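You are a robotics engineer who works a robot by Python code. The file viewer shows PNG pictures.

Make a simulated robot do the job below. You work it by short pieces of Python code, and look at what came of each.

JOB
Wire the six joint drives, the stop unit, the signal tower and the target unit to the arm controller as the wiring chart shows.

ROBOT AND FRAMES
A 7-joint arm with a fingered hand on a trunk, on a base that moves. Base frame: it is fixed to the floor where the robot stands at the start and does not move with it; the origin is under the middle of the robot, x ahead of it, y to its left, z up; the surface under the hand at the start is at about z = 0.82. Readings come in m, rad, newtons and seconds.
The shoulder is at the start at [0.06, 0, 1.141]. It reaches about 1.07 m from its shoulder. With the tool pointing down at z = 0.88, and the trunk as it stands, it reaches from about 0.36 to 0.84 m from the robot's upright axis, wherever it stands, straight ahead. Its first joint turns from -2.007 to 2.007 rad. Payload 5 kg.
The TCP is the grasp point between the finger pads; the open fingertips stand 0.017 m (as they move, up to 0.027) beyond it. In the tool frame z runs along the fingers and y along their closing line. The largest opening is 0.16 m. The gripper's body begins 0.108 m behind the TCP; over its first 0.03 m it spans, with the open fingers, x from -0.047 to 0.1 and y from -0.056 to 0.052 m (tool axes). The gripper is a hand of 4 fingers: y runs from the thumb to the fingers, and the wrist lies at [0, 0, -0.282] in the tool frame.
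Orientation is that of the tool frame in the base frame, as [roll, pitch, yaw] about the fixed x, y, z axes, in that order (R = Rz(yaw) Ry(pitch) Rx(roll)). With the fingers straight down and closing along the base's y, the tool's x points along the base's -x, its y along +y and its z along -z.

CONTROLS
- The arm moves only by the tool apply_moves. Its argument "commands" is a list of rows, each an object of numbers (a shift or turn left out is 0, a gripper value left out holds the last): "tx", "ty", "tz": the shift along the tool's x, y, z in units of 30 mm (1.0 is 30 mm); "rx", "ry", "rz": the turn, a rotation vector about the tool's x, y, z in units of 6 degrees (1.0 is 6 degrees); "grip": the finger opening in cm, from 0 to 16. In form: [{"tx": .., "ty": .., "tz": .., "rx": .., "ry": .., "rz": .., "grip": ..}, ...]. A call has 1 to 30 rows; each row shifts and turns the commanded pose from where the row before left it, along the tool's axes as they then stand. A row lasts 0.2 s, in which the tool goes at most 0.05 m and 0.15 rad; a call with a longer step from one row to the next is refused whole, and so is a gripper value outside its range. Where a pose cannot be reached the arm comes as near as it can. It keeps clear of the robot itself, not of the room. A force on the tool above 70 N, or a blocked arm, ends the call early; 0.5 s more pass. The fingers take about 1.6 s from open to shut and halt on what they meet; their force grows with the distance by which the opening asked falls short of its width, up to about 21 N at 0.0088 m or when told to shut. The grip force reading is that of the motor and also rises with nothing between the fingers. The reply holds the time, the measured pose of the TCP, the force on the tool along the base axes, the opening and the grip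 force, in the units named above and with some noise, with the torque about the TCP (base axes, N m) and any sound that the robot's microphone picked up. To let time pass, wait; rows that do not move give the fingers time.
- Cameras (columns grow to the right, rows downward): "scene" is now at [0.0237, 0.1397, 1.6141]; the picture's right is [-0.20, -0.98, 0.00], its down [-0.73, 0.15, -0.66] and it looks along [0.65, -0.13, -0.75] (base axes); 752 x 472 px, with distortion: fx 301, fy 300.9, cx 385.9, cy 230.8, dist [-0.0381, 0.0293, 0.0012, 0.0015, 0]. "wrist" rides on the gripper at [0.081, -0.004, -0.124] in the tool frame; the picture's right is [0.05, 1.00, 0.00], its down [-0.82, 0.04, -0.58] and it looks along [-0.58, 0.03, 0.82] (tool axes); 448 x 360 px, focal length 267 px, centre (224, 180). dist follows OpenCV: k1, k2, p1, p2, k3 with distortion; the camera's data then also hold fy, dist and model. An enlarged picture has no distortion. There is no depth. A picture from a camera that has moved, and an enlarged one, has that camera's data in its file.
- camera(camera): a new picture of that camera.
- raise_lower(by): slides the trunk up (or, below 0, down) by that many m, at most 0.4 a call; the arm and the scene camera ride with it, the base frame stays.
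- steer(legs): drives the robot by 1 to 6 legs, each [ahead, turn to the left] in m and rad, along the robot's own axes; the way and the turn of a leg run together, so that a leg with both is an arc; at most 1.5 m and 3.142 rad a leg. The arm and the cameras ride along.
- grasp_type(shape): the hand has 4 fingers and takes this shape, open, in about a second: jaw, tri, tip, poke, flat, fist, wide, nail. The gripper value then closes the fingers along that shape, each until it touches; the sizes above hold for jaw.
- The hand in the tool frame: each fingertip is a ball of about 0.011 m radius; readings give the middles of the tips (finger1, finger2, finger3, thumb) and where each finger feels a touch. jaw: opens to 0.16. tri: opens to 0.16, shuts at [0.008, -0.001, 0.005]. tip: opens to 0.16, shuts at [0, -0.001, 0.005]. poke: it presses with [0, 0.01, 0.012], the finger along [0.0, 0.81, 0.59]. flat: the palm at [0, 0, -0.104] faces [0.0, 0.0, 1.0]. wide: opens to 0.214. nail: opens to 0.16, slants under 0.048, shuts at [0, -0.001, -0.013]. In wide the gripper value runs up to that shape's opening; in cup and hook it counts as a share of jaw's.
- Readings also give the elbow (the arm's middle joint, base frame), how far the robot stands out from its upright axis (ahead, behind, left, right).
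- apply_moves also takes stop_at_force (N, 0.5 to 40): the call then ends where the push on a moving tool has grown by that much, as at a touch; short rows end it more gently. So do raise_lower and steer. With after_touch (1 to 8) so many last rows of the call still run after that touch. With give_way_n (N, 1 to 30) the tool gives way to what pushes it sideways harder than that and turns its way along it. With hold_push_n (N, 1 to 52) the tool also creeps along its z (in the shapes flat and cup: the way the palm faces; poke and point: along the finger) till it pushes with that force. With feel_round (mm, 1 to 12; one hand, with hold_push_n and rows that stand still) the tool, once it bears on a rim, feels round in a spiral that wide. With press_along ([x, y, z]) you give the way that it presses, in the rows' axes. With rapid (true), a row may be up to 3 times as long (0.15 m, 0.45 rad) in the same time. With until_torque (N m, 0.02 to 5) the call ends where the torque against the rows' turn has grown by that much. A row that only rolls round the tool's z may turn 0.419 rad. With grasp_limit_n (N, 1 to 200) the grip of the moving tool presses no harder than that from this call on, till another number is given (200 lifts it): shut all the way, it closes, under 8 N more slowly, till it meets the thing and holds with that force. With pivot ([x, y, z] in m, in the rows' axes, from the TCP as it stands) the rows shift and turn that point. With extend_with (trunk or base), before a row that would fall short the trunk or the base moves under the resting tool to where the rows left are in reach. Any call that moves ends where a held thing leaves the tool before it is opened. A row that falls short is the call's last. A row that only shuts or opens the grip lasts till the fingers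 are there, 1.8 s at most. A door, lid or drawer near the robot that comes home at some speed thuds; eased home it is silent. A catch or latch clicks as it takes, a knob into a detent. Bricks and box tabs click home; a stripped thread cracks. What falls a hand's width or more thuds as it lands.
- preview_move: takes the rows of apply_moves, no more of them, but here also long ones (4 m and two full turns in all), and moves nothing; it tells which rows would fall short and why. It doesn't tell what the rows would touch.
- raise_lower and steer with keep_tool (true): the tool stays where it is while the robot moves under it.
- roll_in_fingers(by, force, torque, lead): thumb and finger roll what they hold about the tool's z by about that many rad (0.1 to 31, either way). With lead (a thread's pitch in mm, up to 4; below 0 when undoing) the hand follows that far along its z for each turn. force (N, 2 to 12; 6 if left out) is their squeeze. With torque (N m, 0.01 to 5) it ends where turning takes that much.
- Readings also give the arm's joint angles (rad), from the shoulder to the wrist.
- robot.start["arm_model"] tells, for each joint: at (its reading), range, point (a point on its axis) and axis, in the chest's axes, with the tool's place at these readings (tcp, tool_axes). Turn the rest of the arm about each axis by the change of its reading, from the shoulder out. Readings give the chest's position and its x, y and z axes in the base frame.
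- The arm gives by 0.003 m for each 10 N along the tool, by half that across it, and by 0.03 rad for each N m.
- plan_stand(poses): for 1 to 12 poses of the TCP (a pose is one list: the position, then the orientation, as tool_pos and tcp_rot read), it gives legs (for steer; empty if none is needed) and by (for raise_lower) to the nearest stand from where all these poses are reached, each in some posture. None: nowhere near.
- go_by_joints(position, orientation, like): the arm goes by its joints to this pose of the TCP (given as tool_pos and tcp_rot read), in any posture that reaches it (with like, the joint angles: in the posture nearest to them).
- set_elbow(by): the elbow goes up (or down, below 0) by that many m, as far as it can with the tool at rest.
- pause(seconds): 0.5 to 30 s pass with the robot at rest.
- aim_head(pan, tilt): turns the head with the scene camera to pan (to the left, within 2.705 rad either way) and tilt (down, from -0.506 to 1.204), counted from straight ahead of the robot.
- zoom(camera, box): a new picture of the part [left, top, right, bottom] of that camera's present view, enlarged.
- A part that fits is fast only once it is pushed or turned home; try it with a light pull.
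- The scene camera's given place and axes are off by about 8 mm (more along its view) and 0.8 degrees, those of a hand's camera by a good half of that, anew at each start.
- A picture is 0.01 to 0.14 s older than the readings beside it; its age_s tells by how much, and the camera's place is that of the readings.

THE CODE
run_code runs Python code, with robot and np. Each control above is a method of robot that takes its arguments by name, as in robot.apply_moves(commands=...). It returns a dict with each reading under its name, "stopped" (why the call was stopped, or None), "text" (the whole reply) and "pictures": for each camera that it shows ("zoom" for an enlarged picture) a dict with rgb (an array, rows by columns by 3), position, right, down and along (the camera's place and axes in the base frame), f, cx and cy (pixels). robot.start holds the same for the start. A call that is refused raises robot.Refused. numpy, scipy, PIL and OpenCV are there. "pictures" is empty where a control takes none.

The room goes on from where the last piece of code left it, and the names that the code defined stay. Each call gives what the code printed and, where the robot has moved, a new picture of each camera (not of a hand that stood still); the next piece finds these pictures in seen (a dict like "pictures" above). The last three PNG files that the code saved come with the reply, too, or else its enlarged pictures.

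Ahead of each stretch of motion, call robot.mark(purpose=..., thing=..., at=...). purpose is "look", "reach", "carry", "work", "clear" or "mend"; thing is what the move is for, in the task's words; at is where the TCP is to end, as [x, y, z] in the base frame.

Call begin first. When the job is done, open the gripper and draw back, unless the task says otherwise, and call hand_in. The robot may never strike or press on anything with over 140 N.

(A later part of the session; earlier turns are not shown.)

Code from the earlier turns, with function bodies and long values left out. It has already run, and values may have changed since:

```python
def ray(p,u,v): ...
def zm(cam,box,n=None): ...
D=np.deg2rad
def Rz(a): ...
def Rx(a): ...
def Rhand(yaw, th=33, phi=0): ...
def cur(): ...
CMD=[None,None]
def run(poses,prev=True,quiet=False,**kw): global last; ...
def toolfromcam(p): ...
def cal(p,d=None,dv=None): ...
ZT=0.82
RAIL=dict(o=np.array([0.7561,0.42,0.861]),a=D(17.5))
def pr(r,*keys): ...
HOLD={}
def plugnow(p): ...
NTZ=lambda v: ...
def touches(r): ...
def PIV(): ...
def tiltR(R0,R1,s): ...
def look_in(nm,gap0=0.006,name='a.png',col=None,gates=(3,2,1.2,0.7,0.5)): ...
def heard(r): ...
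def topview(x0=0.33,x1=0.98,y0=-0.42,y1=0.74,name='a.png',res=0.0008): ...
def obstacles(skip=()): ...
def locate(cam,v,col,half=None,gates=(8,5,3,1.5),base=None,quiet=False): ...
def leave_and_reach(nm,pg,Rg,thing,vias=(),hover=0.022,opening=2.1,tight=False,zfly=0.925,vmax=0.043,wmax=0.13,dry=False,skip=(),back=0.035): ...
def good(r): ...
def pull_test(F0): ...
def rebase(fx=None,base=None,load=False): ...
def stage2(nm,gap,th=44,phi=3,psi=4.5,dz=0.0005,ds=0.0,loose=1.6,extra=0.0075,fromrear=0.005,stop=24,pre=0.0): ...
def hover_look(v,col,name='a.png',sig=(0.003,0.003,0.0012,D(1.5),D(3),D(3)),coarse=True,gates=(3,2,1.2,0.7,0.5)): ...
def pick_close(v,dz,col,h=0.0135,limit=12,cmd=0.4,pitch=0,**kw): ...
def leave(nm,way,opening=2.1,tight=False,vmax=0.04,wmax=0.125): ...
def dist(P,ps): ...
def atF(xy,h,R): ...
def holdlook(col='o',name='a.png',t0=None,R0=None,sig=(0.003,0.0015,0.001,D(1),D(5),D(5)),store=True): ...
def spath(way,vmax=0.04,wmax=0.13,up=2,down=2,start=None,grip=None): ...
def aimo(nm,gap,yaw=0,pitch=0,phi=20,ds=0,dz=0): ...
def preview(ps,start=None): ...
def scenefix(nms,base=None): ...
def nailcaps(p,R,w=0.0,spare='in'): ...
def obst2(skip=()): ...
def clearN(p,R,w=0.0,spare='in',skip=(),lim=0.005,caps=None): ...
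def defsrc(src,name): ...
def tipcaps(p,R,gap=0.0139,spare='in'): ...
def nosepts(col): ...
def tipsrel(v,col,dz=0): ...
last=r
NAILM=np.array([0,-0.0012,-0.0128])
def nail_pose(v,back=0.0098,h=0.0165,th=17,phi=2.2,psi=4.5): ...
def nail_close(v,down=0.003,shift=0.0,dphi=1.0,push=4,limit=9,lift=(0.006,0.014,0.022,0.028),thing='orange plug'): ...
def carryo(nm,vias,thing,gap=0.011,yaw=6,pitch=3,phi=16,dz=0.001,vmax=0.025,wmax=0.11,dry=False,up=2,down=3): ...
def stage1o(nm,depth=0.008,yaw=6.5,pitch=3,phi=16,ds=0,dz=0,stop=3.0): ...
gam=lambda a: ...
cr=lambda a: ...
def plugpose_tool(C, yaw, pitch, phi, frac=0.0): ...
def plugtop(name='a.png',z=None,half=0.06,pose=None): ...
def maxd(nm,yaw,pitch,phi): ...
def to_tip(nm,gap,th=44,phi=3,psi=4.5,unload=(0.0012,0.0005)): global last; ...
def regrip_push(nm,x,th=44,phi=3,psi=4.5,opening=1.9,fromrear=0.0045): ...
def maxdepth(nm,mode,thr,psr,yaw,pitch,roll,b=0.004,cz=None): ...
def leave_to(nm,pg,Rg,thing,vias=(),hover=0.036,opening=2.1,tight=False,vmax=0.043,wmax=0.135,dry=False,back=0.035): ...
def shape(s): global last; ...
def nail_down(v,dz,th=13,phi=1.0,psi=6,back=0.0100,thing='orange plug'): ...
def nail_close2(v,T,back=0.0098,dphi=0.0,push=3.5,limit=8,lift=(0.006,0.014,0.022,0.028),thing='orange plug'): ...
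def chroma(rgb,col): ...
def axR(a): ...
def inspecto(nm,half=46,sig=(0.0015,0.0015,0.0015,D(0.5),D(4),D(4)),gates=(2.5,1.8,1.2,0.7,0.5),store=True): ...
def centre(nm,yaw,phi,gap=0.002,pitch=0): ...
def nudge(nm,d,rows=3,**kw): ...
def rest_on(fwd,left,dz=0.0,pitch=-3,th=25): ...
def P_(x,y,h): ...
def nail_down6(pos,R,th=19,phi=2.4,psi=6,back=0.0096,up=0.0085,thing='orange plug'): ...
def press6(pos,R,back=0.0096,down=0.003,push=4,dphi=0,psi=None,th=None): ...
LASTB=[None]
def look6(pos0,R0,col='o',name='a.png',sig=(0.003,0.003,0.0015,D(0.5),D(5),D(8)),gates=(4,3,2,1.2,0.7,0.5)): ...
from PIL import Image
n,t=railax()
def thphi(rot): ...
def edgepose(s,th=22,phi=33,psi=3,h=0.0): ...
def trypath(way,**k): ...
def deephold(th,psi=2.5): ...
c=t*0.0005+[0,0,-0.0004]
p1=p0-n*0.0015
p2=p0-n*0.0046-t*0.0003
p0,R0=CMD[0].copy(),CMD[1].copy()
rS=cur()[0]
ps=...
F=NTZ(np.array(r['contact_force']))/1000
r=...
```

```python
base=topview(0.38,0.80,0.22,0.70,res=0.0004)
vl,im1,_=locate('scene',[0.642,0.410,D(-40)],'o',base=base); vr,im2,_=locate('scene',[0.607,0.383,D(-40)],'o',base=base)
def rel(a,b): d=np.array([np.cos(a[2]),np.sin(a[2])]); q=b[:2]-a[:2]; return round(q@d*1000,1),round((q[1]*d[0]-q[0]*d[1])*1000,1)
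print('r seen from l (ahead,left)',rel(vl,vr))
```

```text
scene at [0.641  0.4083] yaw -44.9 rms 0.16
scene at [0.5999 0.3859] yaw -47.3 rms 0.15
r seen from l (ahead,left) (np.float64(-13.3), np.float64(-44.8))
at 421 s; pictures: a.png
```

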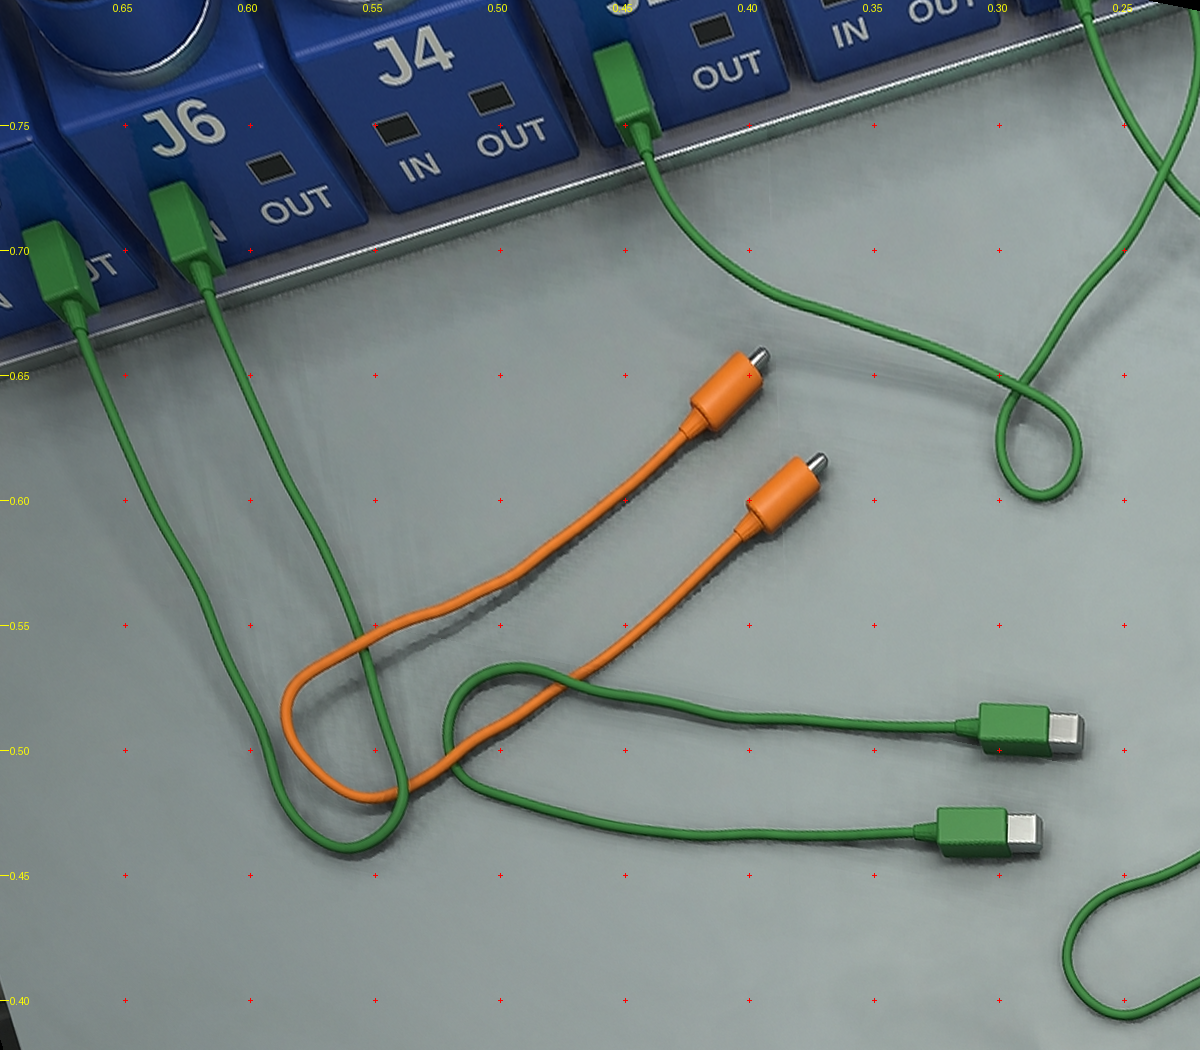

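```python
def nailat(xy,h,yaw,th,phi):
    R=Rhand(yaw,th,phi); return np.array([xy[0],xy[1],ZT+h])-R@NAILM,R
pg,Rg=nailat([0.640,0.4105],0.0185,-8,6,0.8)
print(clearN(pg,Rg,0.013,'out',lim=0.015),clearN(pg+[-0.004,0.016,-0.003],Rg,0.006,'out',lim=0.015))
r=leave_to('X2',pg,Rg,'orange plug',vias=[((0.72,0.23,0.955),0.55),((0.645,0.385,0.90),0.95)],hover=0.020,opening=3.6,tight=True,back=0.04)
if not r['stopped']: vl,dz=hover_look(vl,'o'); vr,_=hover_look(vr,'o',name='b.png')
```

```text
[('f3', 'unit2', 12.9), ('f3', 'plate', 12.6), ('finger', 'bench', 8.1), ('thumb', 'bench', 6.8), ('f1', 'bench', 9.3)] [('f3', 'unit1', 11.9), ('f3', 'plate', 9.5), ('finger', 'bench', 5.0), ('thumb', 'bench', 3.9), ('f1', 'bench', 6.3), ('f3', 'bench', 12.6)]
14 rows; near {('thumb', 'X2'): (0.6, 0), ('thumb', 'X2tail'): (1.6, 0)} 
clock 425.5 | stopped None | tool_pos [0.6392, 0.4081, 0.8467] | contact_force [0.1, 0.0, -0.5] | gripper_width 0.0359 | joint angles [-0.099, 1.131, 1.005, 1.501, -1.506, 1.274, -0.389]
plug [0.6428 0.4091] shift mm [1.8 0.8] dz mm -1.4 roll,pitch [-0.5  1.4] yaw -45.6 (was -44.9) rms 0.08 sd [0.5 0.1 0.6]
plug [0.6012 0.3867] shift mm [1.3 0.9] dz mm -1.0 roll,pitch [0.4 0.7] yaw -47.8 (was -47.3) rms 0.07 sd [0.3 0.2 0.6]
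at 426 s; pictures: scene, wrist, a.png, b.png
```

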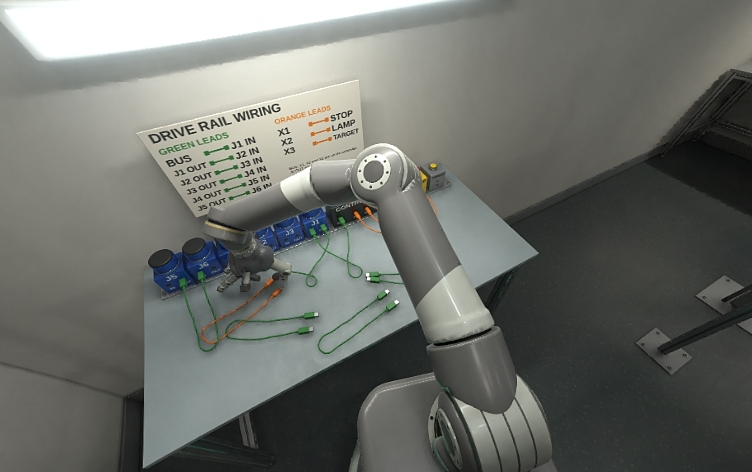

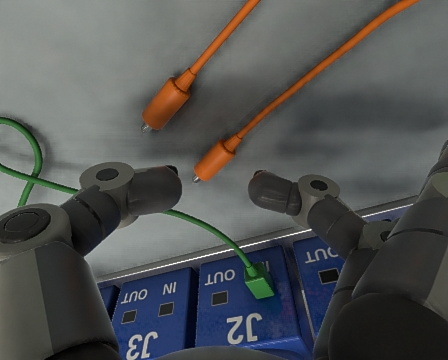

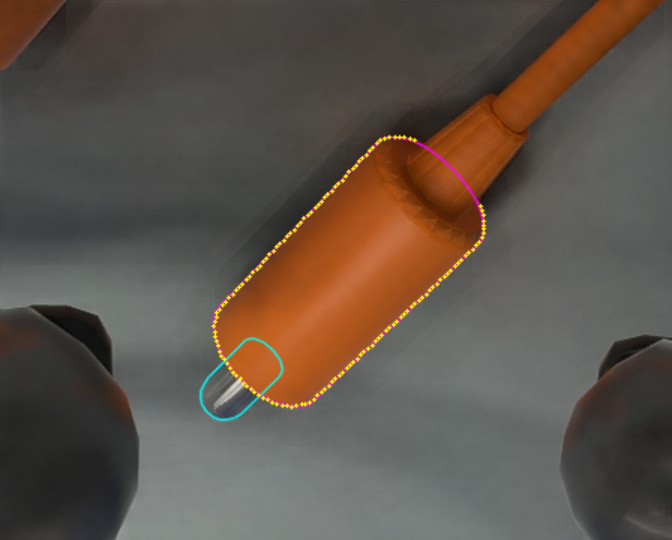

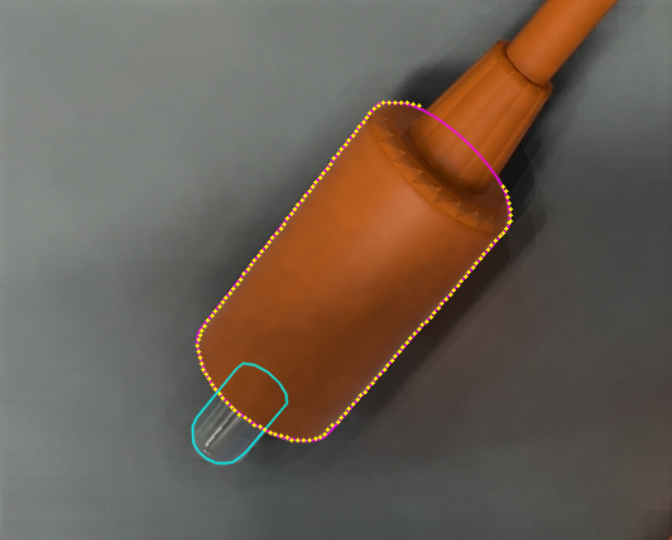

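```python
rebase(); p0,R0=CMD[0].copy(),CMD[1].copy(); dzm=-0.0012
pa,Ra=nailat([0.6455,0.4112],0.0185+dzm,-6,6,0.8); pb,Rb=nailat([0.6445,0.4295],0.0157+dzm,1,6,0.8)
ps=[(p0+(pa-p0)*np.array([a,a,s]),tiltR(R0,Ra,a),3.6) for a,s in ((0.5,0.12),(0.95,0.42),(1,0.78),(1,0.97))]
ps+=[(pa+(pb-pa)*np.array([s,s,s*s]),tiltR(Ra,Rb,s),3.6 if s<0.3 else 2.2) for s in (0.1,0.28,0.45,0.62,0.8,0.94,1.0)]
print([min([c[2] for c in clearN(q[0],q[1],0.008,'out',lim=0.02) if c[1]!='bench']+[99]) for q in ps])
robot.mark(purpose='reach',thing='orange plug',at=[float(x) for x in pb])
r=run(ps,quiet=True,stop_at_force=6); pr(r)
b=robot.camera(camera='wrist')['pictures']['wrist']; plugtop('a.png',z=ZT+0.007,half=0.045,pose=(np.array([0.645,0.425,ZT]),Rz(0)))
```

```text
[13.1, 11.4, 11.2, 11.2, 11.0, 11.6, 12.1, 12.6, 13.1, 13.6, 13.8]
clock: 428.4 | tool_pos: [0.6467, 0.4309, 0.8241] | tcp_rot: [3.128, 0.097, -3.125] | contact_force: [0.6, 0.1, 0.0] | torque: [-0.01, -0.02, 0.0] | gripper_width: 0.022 | grip_force: 0.1 | fingertips: [[0.0302, 0.1219, -0.0127], [0.0, 0.0207, -0.0122], [-0.0298, 0.1231, -0.0126], [-0.0004, -0.0238, -0.014]] | joint angles: [-0.14, 1.199, 1.0, 1.419, -1.517, 1.265, -0.564] | 
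plug [0.645  0.425  0.8222] [ 0. -0.  0.]
at 428 s; pictures: scene, wrist, a.png
```

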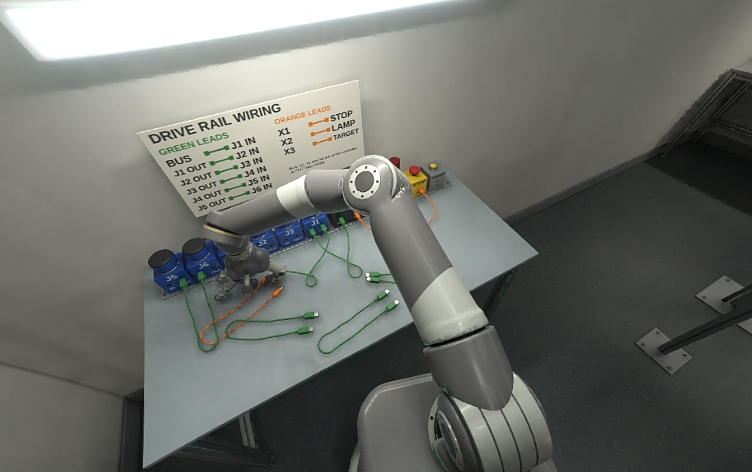

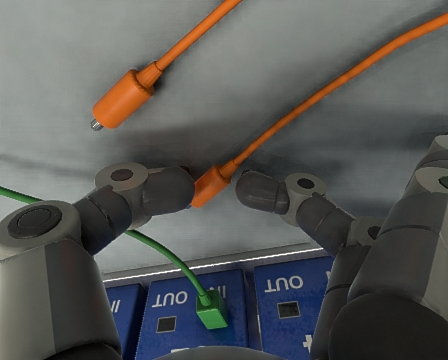

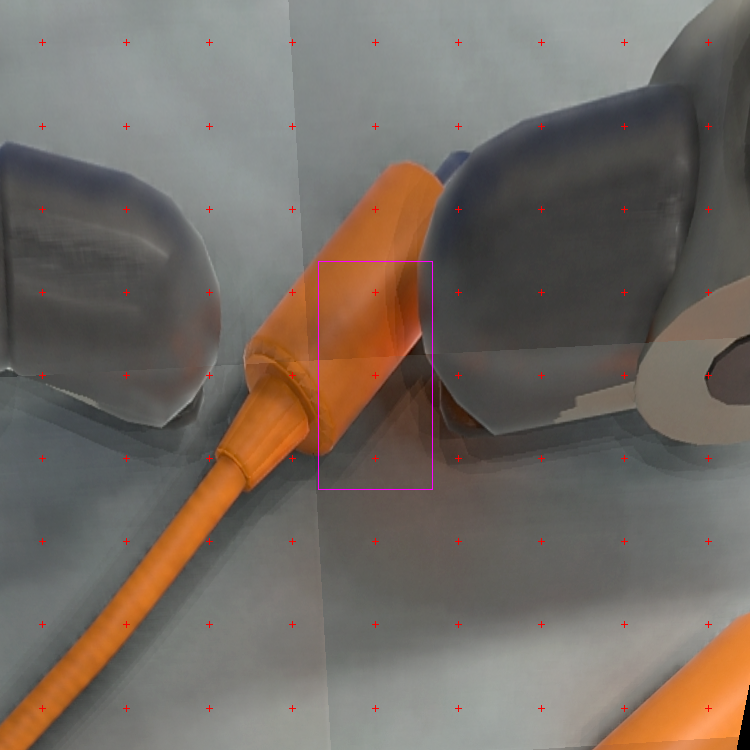

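```python
p0,R0=CMD[0].copy(),CMD[1].copy(); p1=p0+[0.002,-0.0005,-0.0018]
r=run([(p1,R0),(p1,R0,1.1),(p1,R0)],quiet=True,prev=False,grasp_limit_n=8); pr(r)
plugtop('a.png',z=ZT+0.007,half=0.045,pose=(np.array([0.645,0.425,ZT]),Rz(0)))
```

```text
clock: 429.9 | tool_pos: [0.6477, 0.4317, 0.8223] | tcp_rot: [3.122, 0.096, -3.126] | contact_force: [0.0, 1.5, 1.0] | mean force: [-0.02, 0.7, 0.88] | torque: [0.22, 0.05, -0.03] | gripper_width: 0.0115 | grip_force: 3.0 | fingertips: [[0.0306, 0.1158, -0.0066], [-0.0005, 0.0145, -0.013], [-0.0299, 0.1101, -0.0025], [-0.0008, -0.0181, -0.0151]] | touch: [[0.0307, 0.1162, 0.0018], [-0.0001, 0.0059, -0.0071], -, [-0.0081, -0.0092, -0.0026]] | joint angles: [-0.136, 1.203, 1.0, 1.419, -1.515, 1.258, -0.564] | 
plug [0.645  0.425  0.8222] [ 0. -0.  0.]
at 430 s; pictures: scene, wrist, a.png
```

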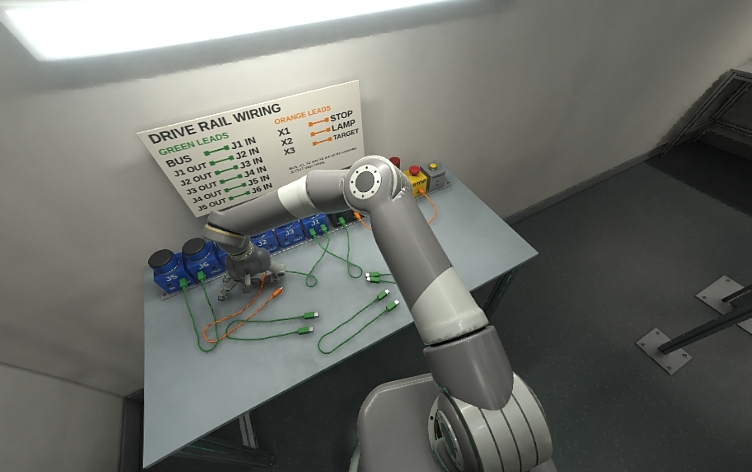

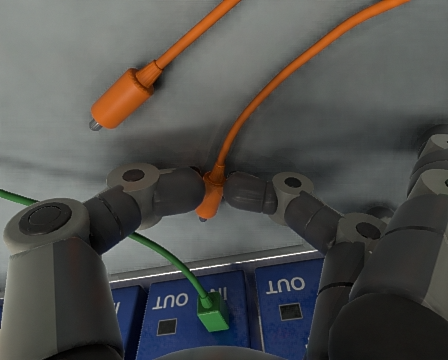

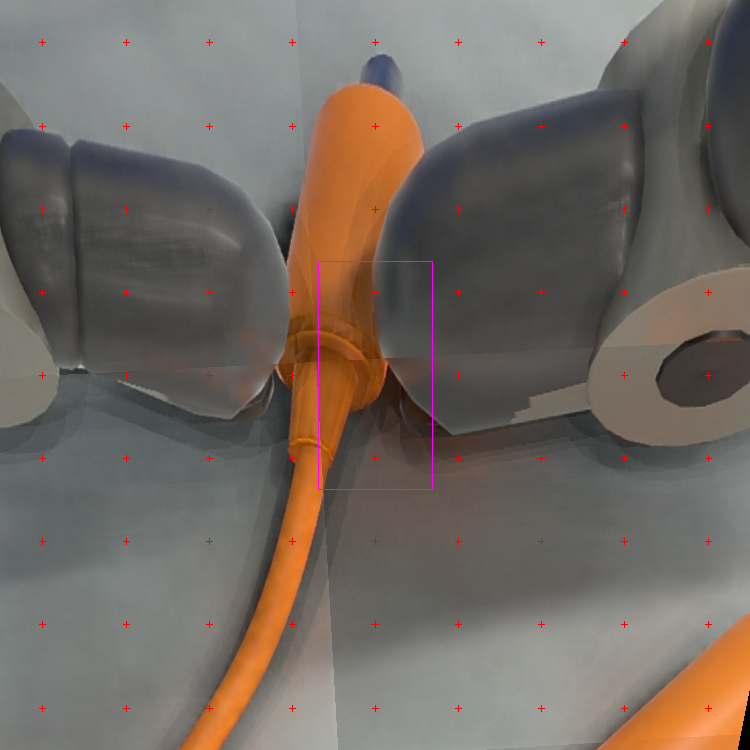

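```python
pos,R=look6(np.array([0.6595,0.428,ZT+0.006]),Rz(D(-11)),sig=(0.003,0.002,0.001,D(0.5),D(3),D(5)))
```

```text
fit6 shift [-0.4  0.   1. ] [ 0.   0.1 -0.2] sd [0.8 0.2 0.9] [0.5 1.4 0.4] rms 0.08
plug [0.6591 0.4281 0.007 ] ypr [-11.2  -0.1   0. ] tips in plug frame [array([-66.3, 107.5,   0.1]), array([-15.3,  14.7,   7.8]), array([ -5.9, 114.7,   1.9]), array([ -8.4, -17.2,   9.4])]
at 430 s; pictures: a.png
```

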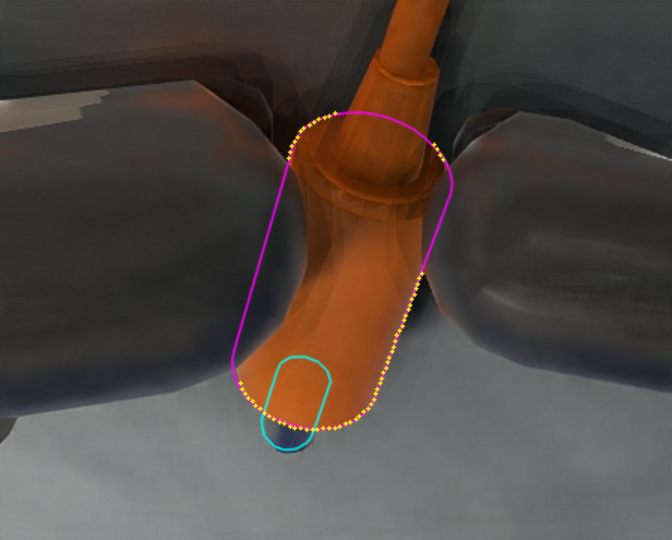

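```python
p0,R0=CMD[0].copy(),CMD[1].copy(); R1=Rhand(1,4,2.6); c=p0+R0@NAILM; d=np.array([np.cos(D(-8)),np.sin(D(-8)),0]); p1=c+d*0.0062+[0,0,-0.0026]-R1@NAILM
print([c for c in clearN(p1,R1,0.003,'out',lim=0.012) if c[1]!='bench'])
r=run([(p0,R0,1.55),(p0+(p1-p0)*[0.6,0.6,0.3],tiltR(R0,R1,0.7)),(p1,R1)],quiet=True,prev=False,grasp_limit_n=200)
r=run([(p1,R1)]*2,hold_push_n=3,quiet=True,prev=False); pr(r)
pos,R=look6(np.array([0.659,0.428,ZT+0.0065]),Rz(D(-16)),sig=(0.003,0.002,0.001,D(0.5),D(3),D(8)))
```

```text
[('f3', 'plate', 7.7)]
clock: 431.8 | tool_pos: [0.6548, 0.4291, 0.8198] | tcp_rot: [3.09, 0.061, -3.121] | contact_force: [-1.2, 0.4, 2.5] | mean force: [-1.11, -0.26, 1.56] | torque: [0.09, -0.02, 0.02] | gripper_width: 0.0141 | grip_force: 0.0 | fingertips: [[0.0306, 0.1159, -0.008], [0.0002, 0.0159, -0.0135], [-0.0299, 0.1101, -0.0025], [-0.0003, -0.0196, -0.0146]] | touch: [-, [-0.0019, 0.0073, -0.01], [-0.0295, 0.1098, 0.0062], [-0.0023, -0.0147, -0.007]] | joint angles: [-0.112, 1.227, 1.018, 1.395, -1.485, 1.248, -0.621] | 
fit6 shift [ 6.  -2.9 -1.7] [  0.   -0.2 -15.2] sd [0.6 0.2 0.6] [0.5 1.3 0.7] rms 0.05
plug [0.664  0.4235 0.0048] ypr [-31.2   0.2   0. ] tips in plug frame [array([-100. ,   79.5,    4.6]), array([-20.6,  11.3,   6.6]), array([-45.8, 107.5,   2.4]), array([ -1.1, -18.4,   5.8])]
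at 432 s; pictures: scene, wrist, a.png
```

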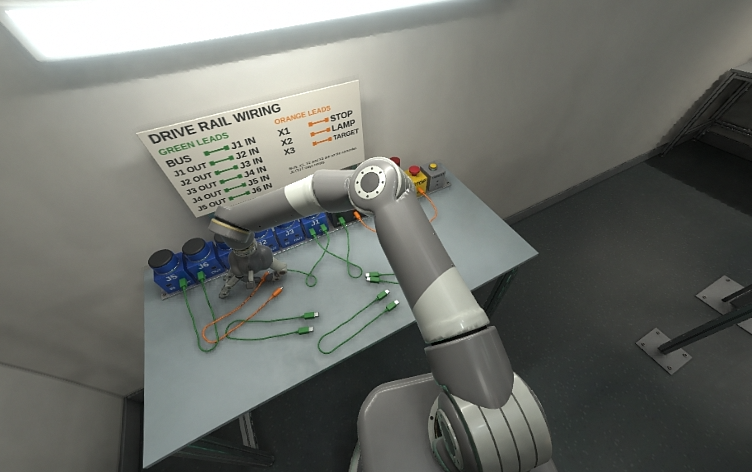

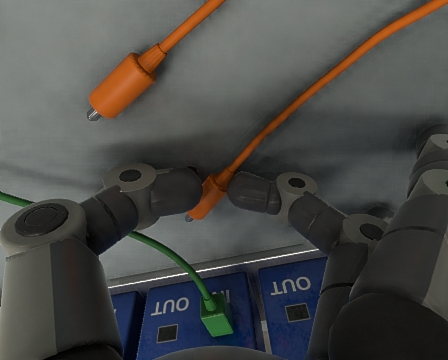

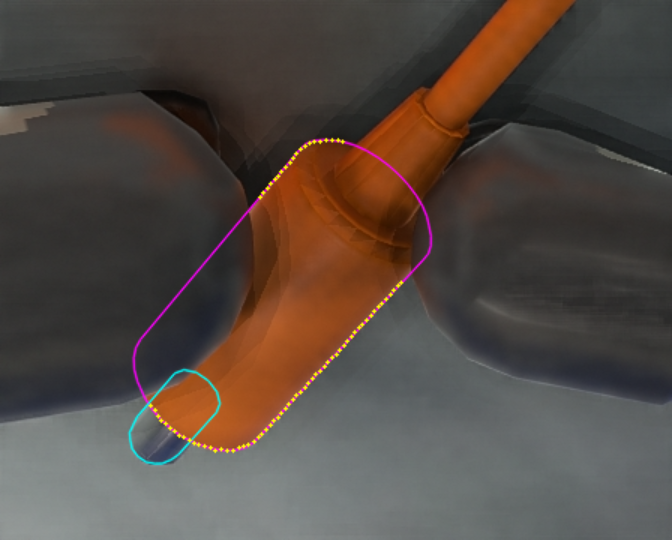

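```python
rebase(); p0,R0=CMD[0].copy(),CMD[1].copy(); dzm=-0.0018
pa,Ra=nailat([0.6645,0.4225],0.0178+dzm,5,5,2.2); print([c for c in clearN(pa,Ra,0.009,'out',lim=0.015) if c[1]!='bench'])
pm=p0+[0,0,0.004]
robot.mark(purpose='mend',thing='orange plug',at=[float(x) for x in pa])
r=run([(pm,R0,3.6),(pm,R0),(pm+(pa-pm)*0.4,tiltR(R0,Ra,0.6)),(pm+(pa-pm)*0.85,Ra),(pa,Ra)],quiet=True,prev=False); pr(r)
pos,R=look6(np.array([0.664,0.4225,ZT+0.0055]),Rz(D(-35)),sig=(0.003,0.003,0.001,D(0.5),D(3),D(8)))
```

```text
[('f3', 'unit1', 11.0), ('f3', 'plate', 11.8)]
clock: 433.2 | tool_pos: [0.6675, 0.4272, 0.8249] | tcp_rot: [3.107, 0.088, -3.057] | contact_force: [-0.3, 0.4, 0.0] | torque: [-0.01, -0.03, 0.0] | gripper_width: 0.0367 | grip_force: 0.0 | fingertips: [[0.0302, 0.1223, -0.0123], [0.0003, 0.0283, -0.0122], [-0.0296, 0.1243, -0.0148], [-0.0003, -0.0313, -0.0138]] | joint angles: [-0.115, 1.215, 1.005, 1.381, -1.491, 1.253, -0.695] | 
fit6 shift [-0.5  1.3 -1. ] [-0.  -1.2 -0. ] sd [0.3 0.3 0.5] [0.5 1.6 0.9] rms 0.06
plug [0.6643 0.4238 0.0045] ypr [-35.    1.2  -0. ] tips in plug frame [array([-101.9,   75.4,   14.8]), array([-18.5,  22.7,  12.3]), array([-57.4, 114.9,  21.7]), array([ 20.3, -22.6,  11. ])]
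at 433 s; pictures: scene, wrist, a.png
```

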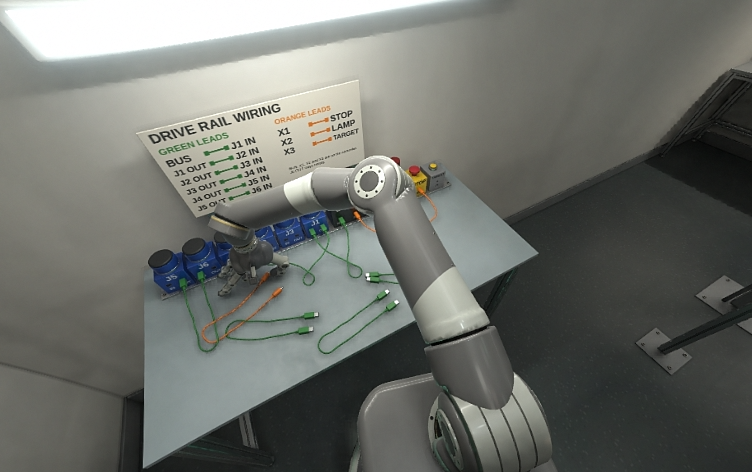

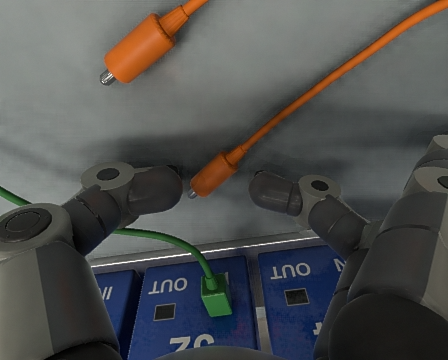

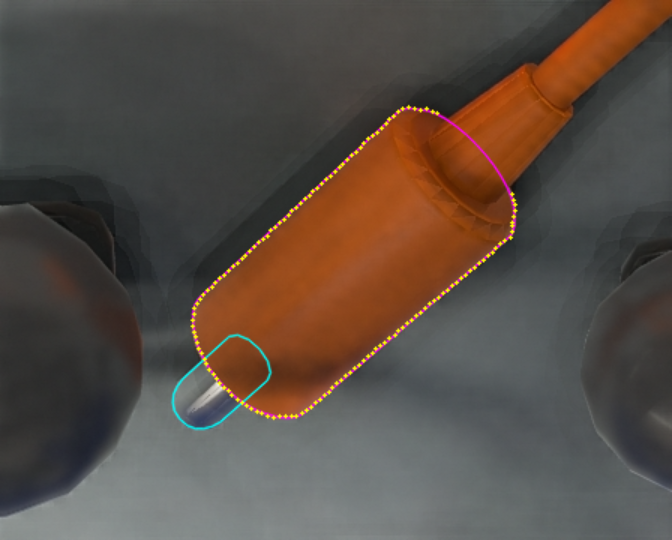

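```python
p0,R0=CMD[0].copy(),CMD[1].copy(); c=p0+R0@NAILM; R1=Rhand(2.5,4,3.0); p1=c+[-0.0018,0.0003,-0.0048]-R1@NAILM
r=run([(p0+(p1-p0)*0.55,tiltR(R0,R1,0.7),2.9),(p1,R1),(p1,R1)],quiet=True,prev=False,grasp_limit_n=200); print(r['contact_force'],r['gripper_width'],touches(r))
pos,R=look6(pos,R,sig=(0.002,0.002,0.001,D(0.5),D(3),D(5)))
T=[R.T@(toolfromcam(LASTB[0])[0]+toolfromcam(LASTB[0])[1]@np.array(v)-pos) for v in last['fingertips']]
p2=p1-[0,0,np.clip(T[3][2]-0.0058,0,0.002)]; c0=p2+R1@NAILM; ps=[(p2,R1,2.2),(p2,R1,0.0)]
for z in (0.005,0.012,0.019,0.023):
    Rr=Rz(D(-4*z/0.023))@R1@Rx(-D(6*z/0.023)); ps.append((c0+[-0.3*z,0.1*z,z]-Rr@NAILM,Rr))
robot.mark(purpose='carry',thing='orange plug',at=[float(x) for x in ps[-1][0]])
r=run(ps,grasp_limit_n=10,quiet=True,prev=False); pr(r)
if touches(r)[1] and touches(r)[3]: holdlook('o',name='b.png',t0=np.array([-0.004,-0.002,-0.005]),R0=axR([-0.99,-0.1,0.07]),sig=(0.004,0.0015,0.002,D(1),D(6),D(8)))
```

```text
[0.3, 0.7, 1.3] 0.0284 [None, None, None, [0.001, -0.0264, -0.002]]
fit6 shift [-0.1  0.7  0.3] [ 0.  -1.  -0.6] sd [0.3 0.3 0.5] [0.5 1.5 0.9] rms 0.07
plug [0.6646 0.4245 0.0049] ypr [-35.6   2.3   0. ] tips in plug frame [array([-99.9,  77.6,  13.4]), array([-16. ,  19.9,   7.6]), array([-51.5, 113.9,  15.9]), array([ 15.2, -21.7,   5. ])]
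clock: 436.2 | tool_pos: [0.658, 0.4294, 0.8443] | tcp_rot: [2.985, 0.067, 3.116] | contact_force: [1.2, -0.1, 0.2] | torque: [-0.03, 0.04, 0.01] | gripper_width: 0.0068 | grip_force: 9.6 | fingertips: [[0.0302, 0.1027, 0.0015], [-0.0006, 0.0131, -0.0122], [-0.0299, 0.1019, 0.0017], [-0.0005, -0.0171, -0.0135]] | touch: [-, [-0.0012, 0.0056, -0.0035], -, [-0.0052, -0.0083, -0.0039]] | joint angles: [-0.021, 1.194, 1.07, 1.478, -1.452, 1.148, -0.548] | 
fit6 shift [-6.9  0.5 -3.1] [ 0.  -4.1  5.6] sd [0.4 0.1 0.5] [1.  1.5 0.5] rms 0.05
plug in tool mm [ 3.1 -0.8 -2.4] axis [-1.    -0.003 -0.001] tips in plug frame [array([ 3.6, 13.9,  9.8]), array([  3.6, -16.3,  11. ])]
at 436 s; pictures: scene, wrist, a.png, b.png
```

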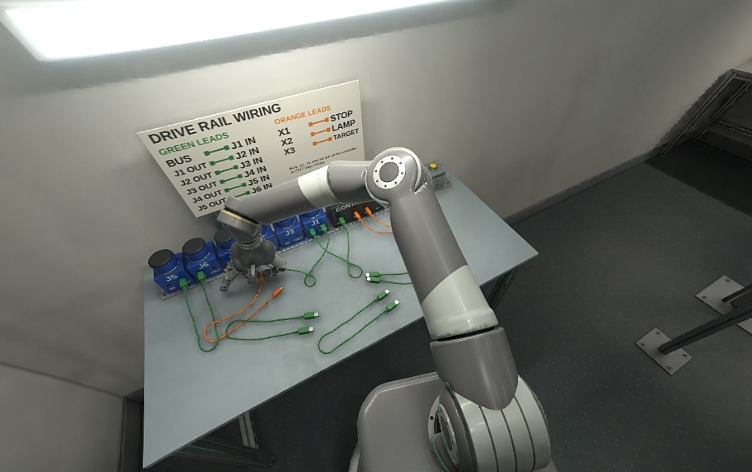

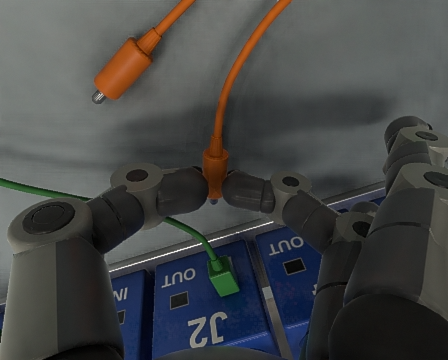

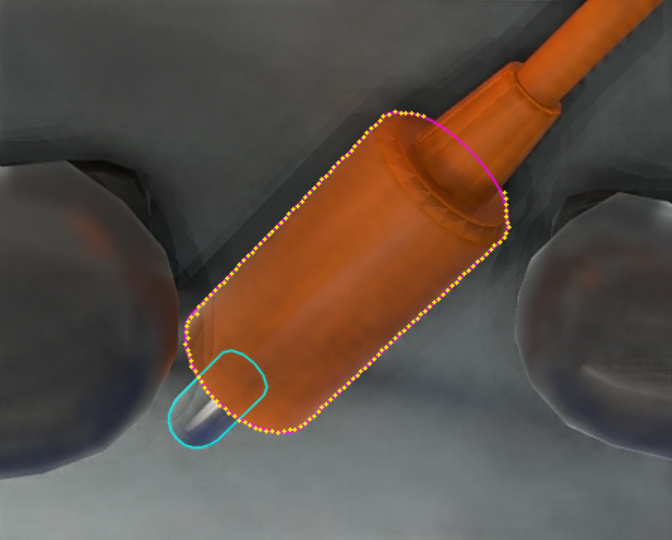

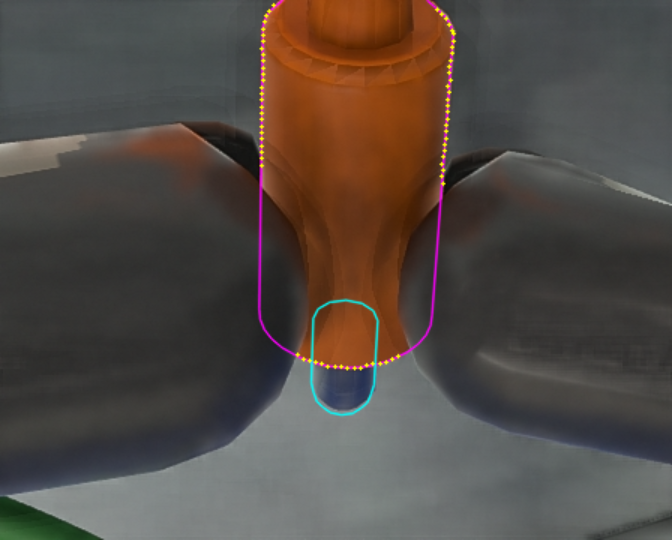

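```python
rebase(); p0,R0=CMD[0].copy(),CMD[1].copy(); Rt=Rhand(5,68,5)
way=[(np.array([0.625,0.46,0.91]),tiltR(R0,Rt,0.15)),(np.array([0.56,0.535,1.04]),tiltR(R0,Rt,0.6)),(np.array([0.52,0.585,1.18]),tiltR(R0,Rt,0.92)),(np.array([0.51,0.595,1.28]),Rt),(np.array([0.52,0.59,1.36]),Rt)]
ps,ok=trypath(way,vmax=0.026,wmax=0.11,up=2,down=6)
if ok:
    robot.mark(purpose='carry',thing='orange lead, out from under the green cords',at=[float(x) for x in ps[-1][0]])
    r=run(ps,quiet=True,prev=False,stop_at_force=None) if False else run(ps,quiet=True,prev=False); pr(r)
    z=zm('scene',[100,190,340,380]); Image.fromarray(z['rgb']).resize((1400,880)).save('a.png')
```

```text
27 every row is in reach
clock: 442.1 | tool_pos: [0.5215, 0.5912, 1.3591] | tcp_rot: [3.056, 1.188, -3.061] | contact_force: [0.5, -0.6, -0.7] | torque: [0.0, -0.01, -0.01] | gripper_width: 0.0053 | grip_force: 9.9 | fingertips: [[0.0298, 0.0945, 0.0052], [-0.0006, 0.0131, -0.0122], [-0.0299, 0.1019, 0.0017], [0.0002, -0.0165, -0.0143]] | touch: [-, [-0.0015, 0.0059, -0.0026], -, [-0.0028, -0.0075, -0.0027]] | joint angles: [-0.761, 0.438, 0.827, 1.41, -2.021, 1.641, -0.386] |
at 442 s; pictures: scene, wrist, a.png
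```

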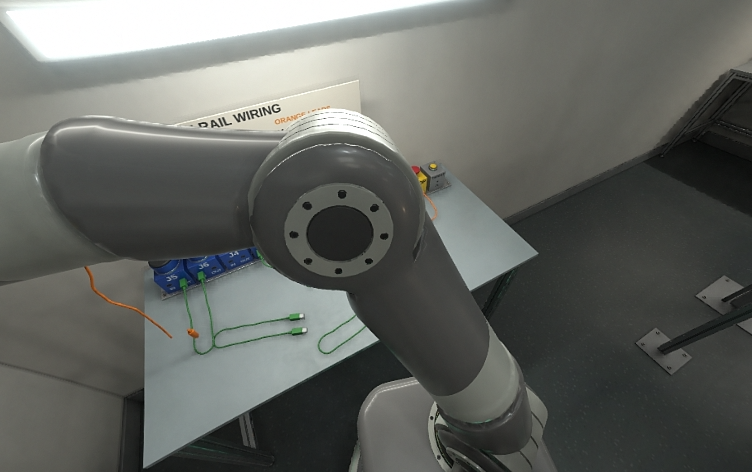

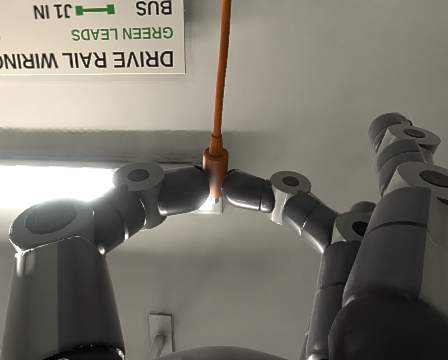

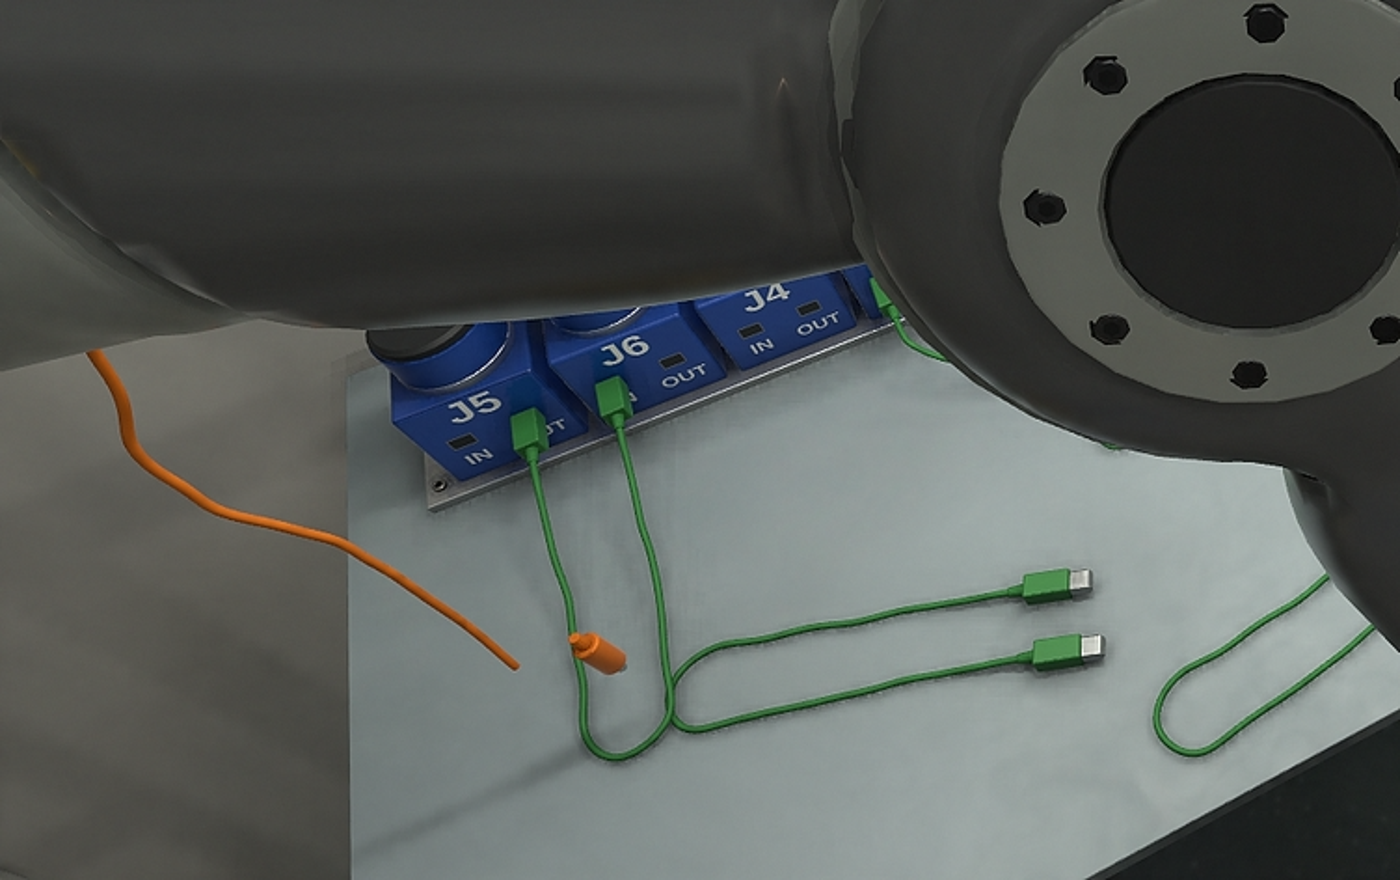

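```python
b=seen['wrist']; pc=cal(b)
for uv in ((160,328),(215,200),(10,200),(10,168),(185,70)):
    dr=ray(pc,*uv) if False else (np.array(pc['along'])+np.array(pc['right'])*(uv[0]-pc['cx'])/pc['f']+np.array(pc['down'])*(uv[1]-pc['cy'])/pc['f'])
    k=(0.15-(pc['position']-RAIL['o'])@n)/(dr@n); P=pc['position']+k*dr; print(uv,P.round(3),'s',round((P-RAIL['o'])@t,3))
z=zm('wrist',[110,280,220,360]); Image.fromarray(np.clip(z['rgb'].astype(float)**0.8*3.3,0,255).astype('u1')).resize((896,720)).save('a.png')
```

```text
(160, 328) [0.869 0.528 1.769] s -0.048
(215, 200) [0.834 0.64  1.477] s -0.165
(10, 200) [0.959 0.24  1.497] s 0.254
(10, 168) [0.955 0.252 1.431] s 0.241
(185, 70) [0.849 0.591 1.253] s -0.114
at 444 s; pictures: a.png
```

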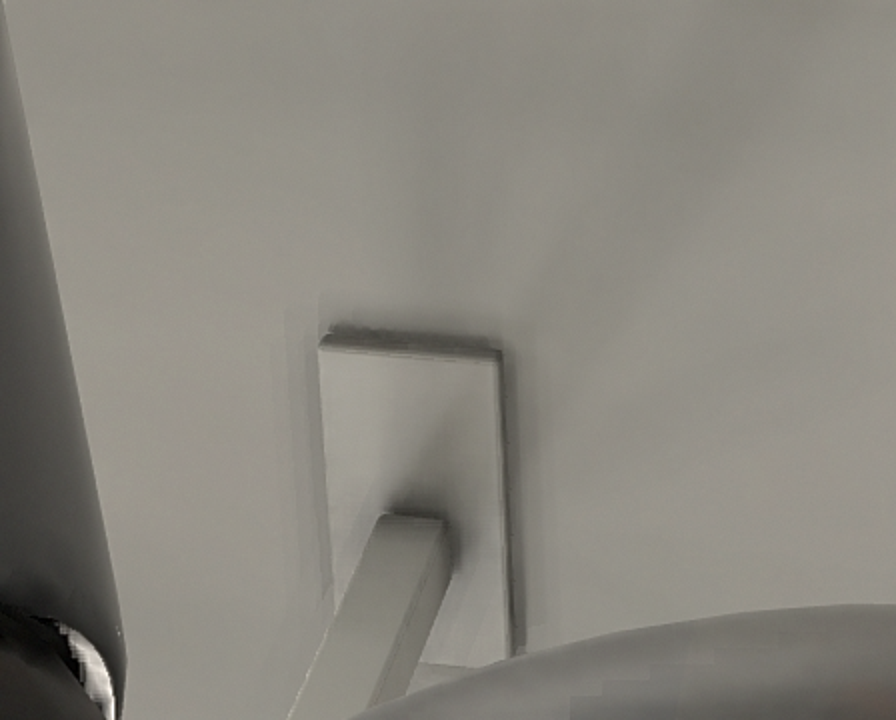

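```python
rebase(); p0,R0=CMD[0].copy(),CMD[1].copy()
HOLD.update(t=np.array([0.0031,-0.001,-0.002]),R=axR([-1,0,0]))
pe,Re=plugpose_tool([0.585,-0.335,ZT+0.007+0.012],-122,1,2)
w1=[(np.array([0.585,0.42,1.365]),Rhand(0,62,5)),(np.array([0.64,0.15,1.365]),Rhand(-8,55,5)),(np.array([0.64,-0.10,1.355]),Rhand(-15,55,5)),(np.array([0.615,-0.235,1.325]),Rhand(-20,55,5)),
    (np.array([0.625,-0.235,1.27]),Rhand(-25,53,5)),(np.array([0.70,-0.185,1.16]),Rhand(-45,42,5)),(np.array([0.73,-0.235,1.06]),Rhand(-75,28,5)),(np.array([0.665,-0.295,0.955]),Rhand(-105,14,5)),(pe+[0.01,0.006,0.025],tiltR(Re,Rhand(-105,14,5),0.2)),(pe,Re)]
ps,ok=trypath(w1,vmax=0.034,wmax=0.11,up=6,down=3)
if ok:
    robot.mark(purpose='carry',thing='orange lead to the free part of the bench',at=[float(x) for x in pe])
    r=run(ps,quiet=True,prev=False); pr(r); holdlook('o',name='b.png',sig=(0.003,0.0015,0.002,D(1),D(8),D(5))); base=topview(0.45,0.98,-0.48,0.05,res=0.0006)
```

```text
51 every row is in reach
clock: 458.8 | tool_pos: [0.5851, -0.3389, 0.839] | tcp_rot: [3.109, 0.02, 1.018] | contact_force: [0.1, 0.3, -0.5] | torque: [0.01, 0.01, 0.0] | gripper_width: 0.0051 | grip_force: 10.3 | fingertips: [[0.0298, 0.0945, 0.0052], [-0.0006, 0.0131, -0.0122], [-0.0299, 0.1019, 0.0017], [0.0002, -0.0165, -0.0143]] | touch: [-, [-0.0011, 0.0065, -0.0035], -, [-0.0009, -0.007, -0.0033]] | joint angles: [1.545, 1.679, 1.614, 1.789, -2.363, 1.991, 0.133] | 
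fit6 shift [-0.2  0.4 -0.3] [-0.  -2.3  0. ] sd [0.3 0.1 0.5] [1.  1.4 0.5] rms 0.04
plug in tool mm [ 3.3 -0.6 -1.7] axis [-0.999  0.001 -0.041] tips in plug frame [array([ 4.3, 13.7, 10.3]), array([  3.6, -15.9,  12.4])]
at 459 s; pictures: scene, wrist, b.png, a.png
```

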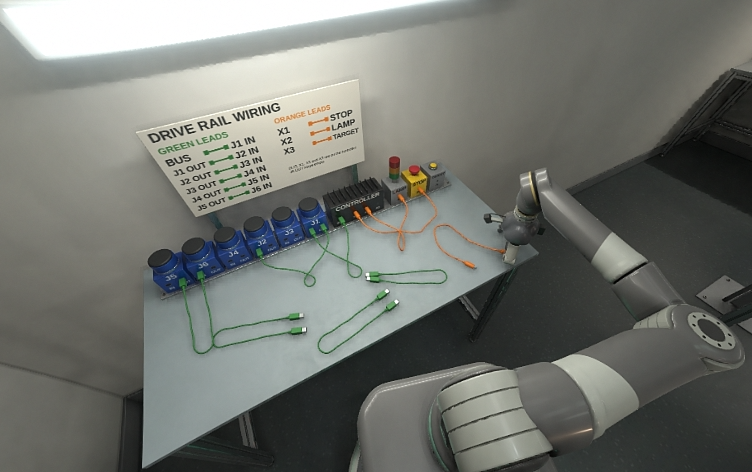

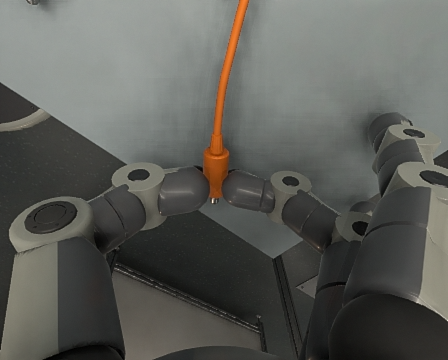

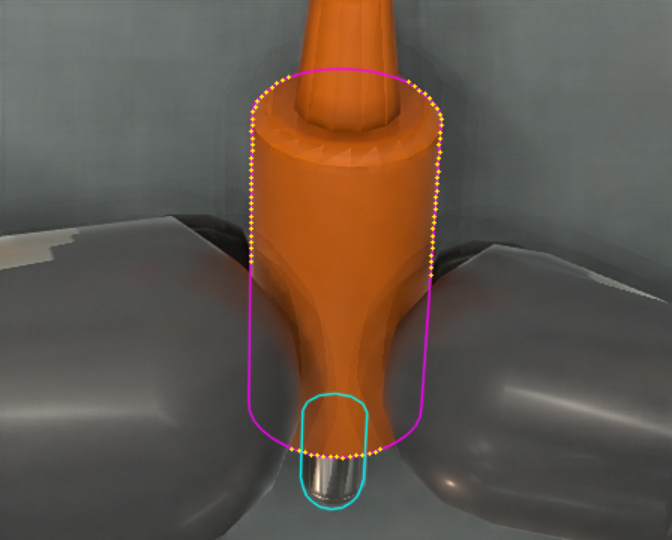

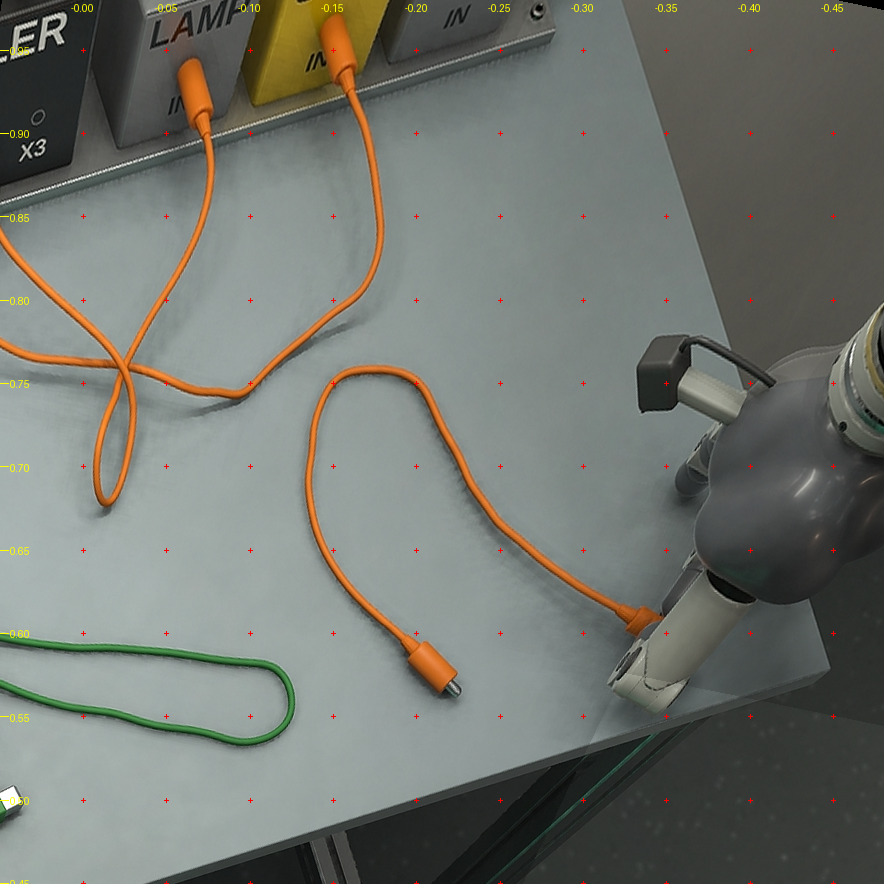

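```python
b=robot.camera(camera='wrist')['pictures']['wrist']; pos,R=plugnow(b); rebase(base=b); p0,R0=CMD[0].copy(),CMD[1].copy(); yw=np.arctan2(R[1,0],R[0,0]); dzm=-0.002
C=pos.copy(); C[2]=ZT+0.007+dzm+0.0012; pd,Rd=plugpose_tool(C,np.degrees(yw),1,7.5); v=np.array([C[0],C[1],yw])
pg,Rg=nail_pose(v,back=0.0092,h=0.0200+dzm,th=13,phi=2,psi=2); c0=pd+Rd@NAILM; c1=pg+Rg@NAILM
ps=[(p0+(pd-p0)*s,tiltR(R0,Rd,min(1,s*1.5))) for s in (0.35,0.78,1.0)]+[(pd,Rd),(pd,Rd,2.2)]
for s in (0.3,0.7,1.0):
    Rr=tiltR(Rd,Rg,s); ps.append((c0+(c1-c0)*s-Rr@NAILM,Rr,2.2))
robot.mark(purpose='reach',thing='orange plug, nearer its rear',at=[float(x) for x in pg])
r=run(ps,quiet=True,grasp_limit_n=200); pr(r); v,dz=hover_look(v,'o'); T=tipsrel(v,'o',dz)
```

```text
clock: 461.7 | tool_pos: [0.5901, -0.331, 0.8262] | tcp_rot: [3.105, 0.232, 1.053] | contact_force: [0.1, 0.3, -0.4] | torque: [-0.03, 0.01, 0.02] | gripper_width: 0.0215 | grip_force: 0.1 | fingertips: [[0.0304, 0.1244, -0.0145], [0.0004, 0.0216, -0.0113], [-0.0296, 0.1254, -0.0155], [-0.0002, -0.0241, -0.0129]] | joint angles: [1.426, 1.6, 1.496, 1.794, -2.473, 2.042, 0.199] | 
plug [ 0.5862 -0.3374] shift mm [ 1.5 -2.5] dz mm -1.2 roll,pitch [-0.1 -0. ] yaw -125.8 (was -121.8) rms 0.06 sd [0.3 0.6 0.5]
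tips in plug frame [array([-53. , 118.8,  10.2]), array([-11.7,  19.9,  10.5]), array([  4.8, 125.8,  25. ]), array([ -6.4, -25.5,  10.7])]
at 462 s; pictures: scene, wrist, a.png
```

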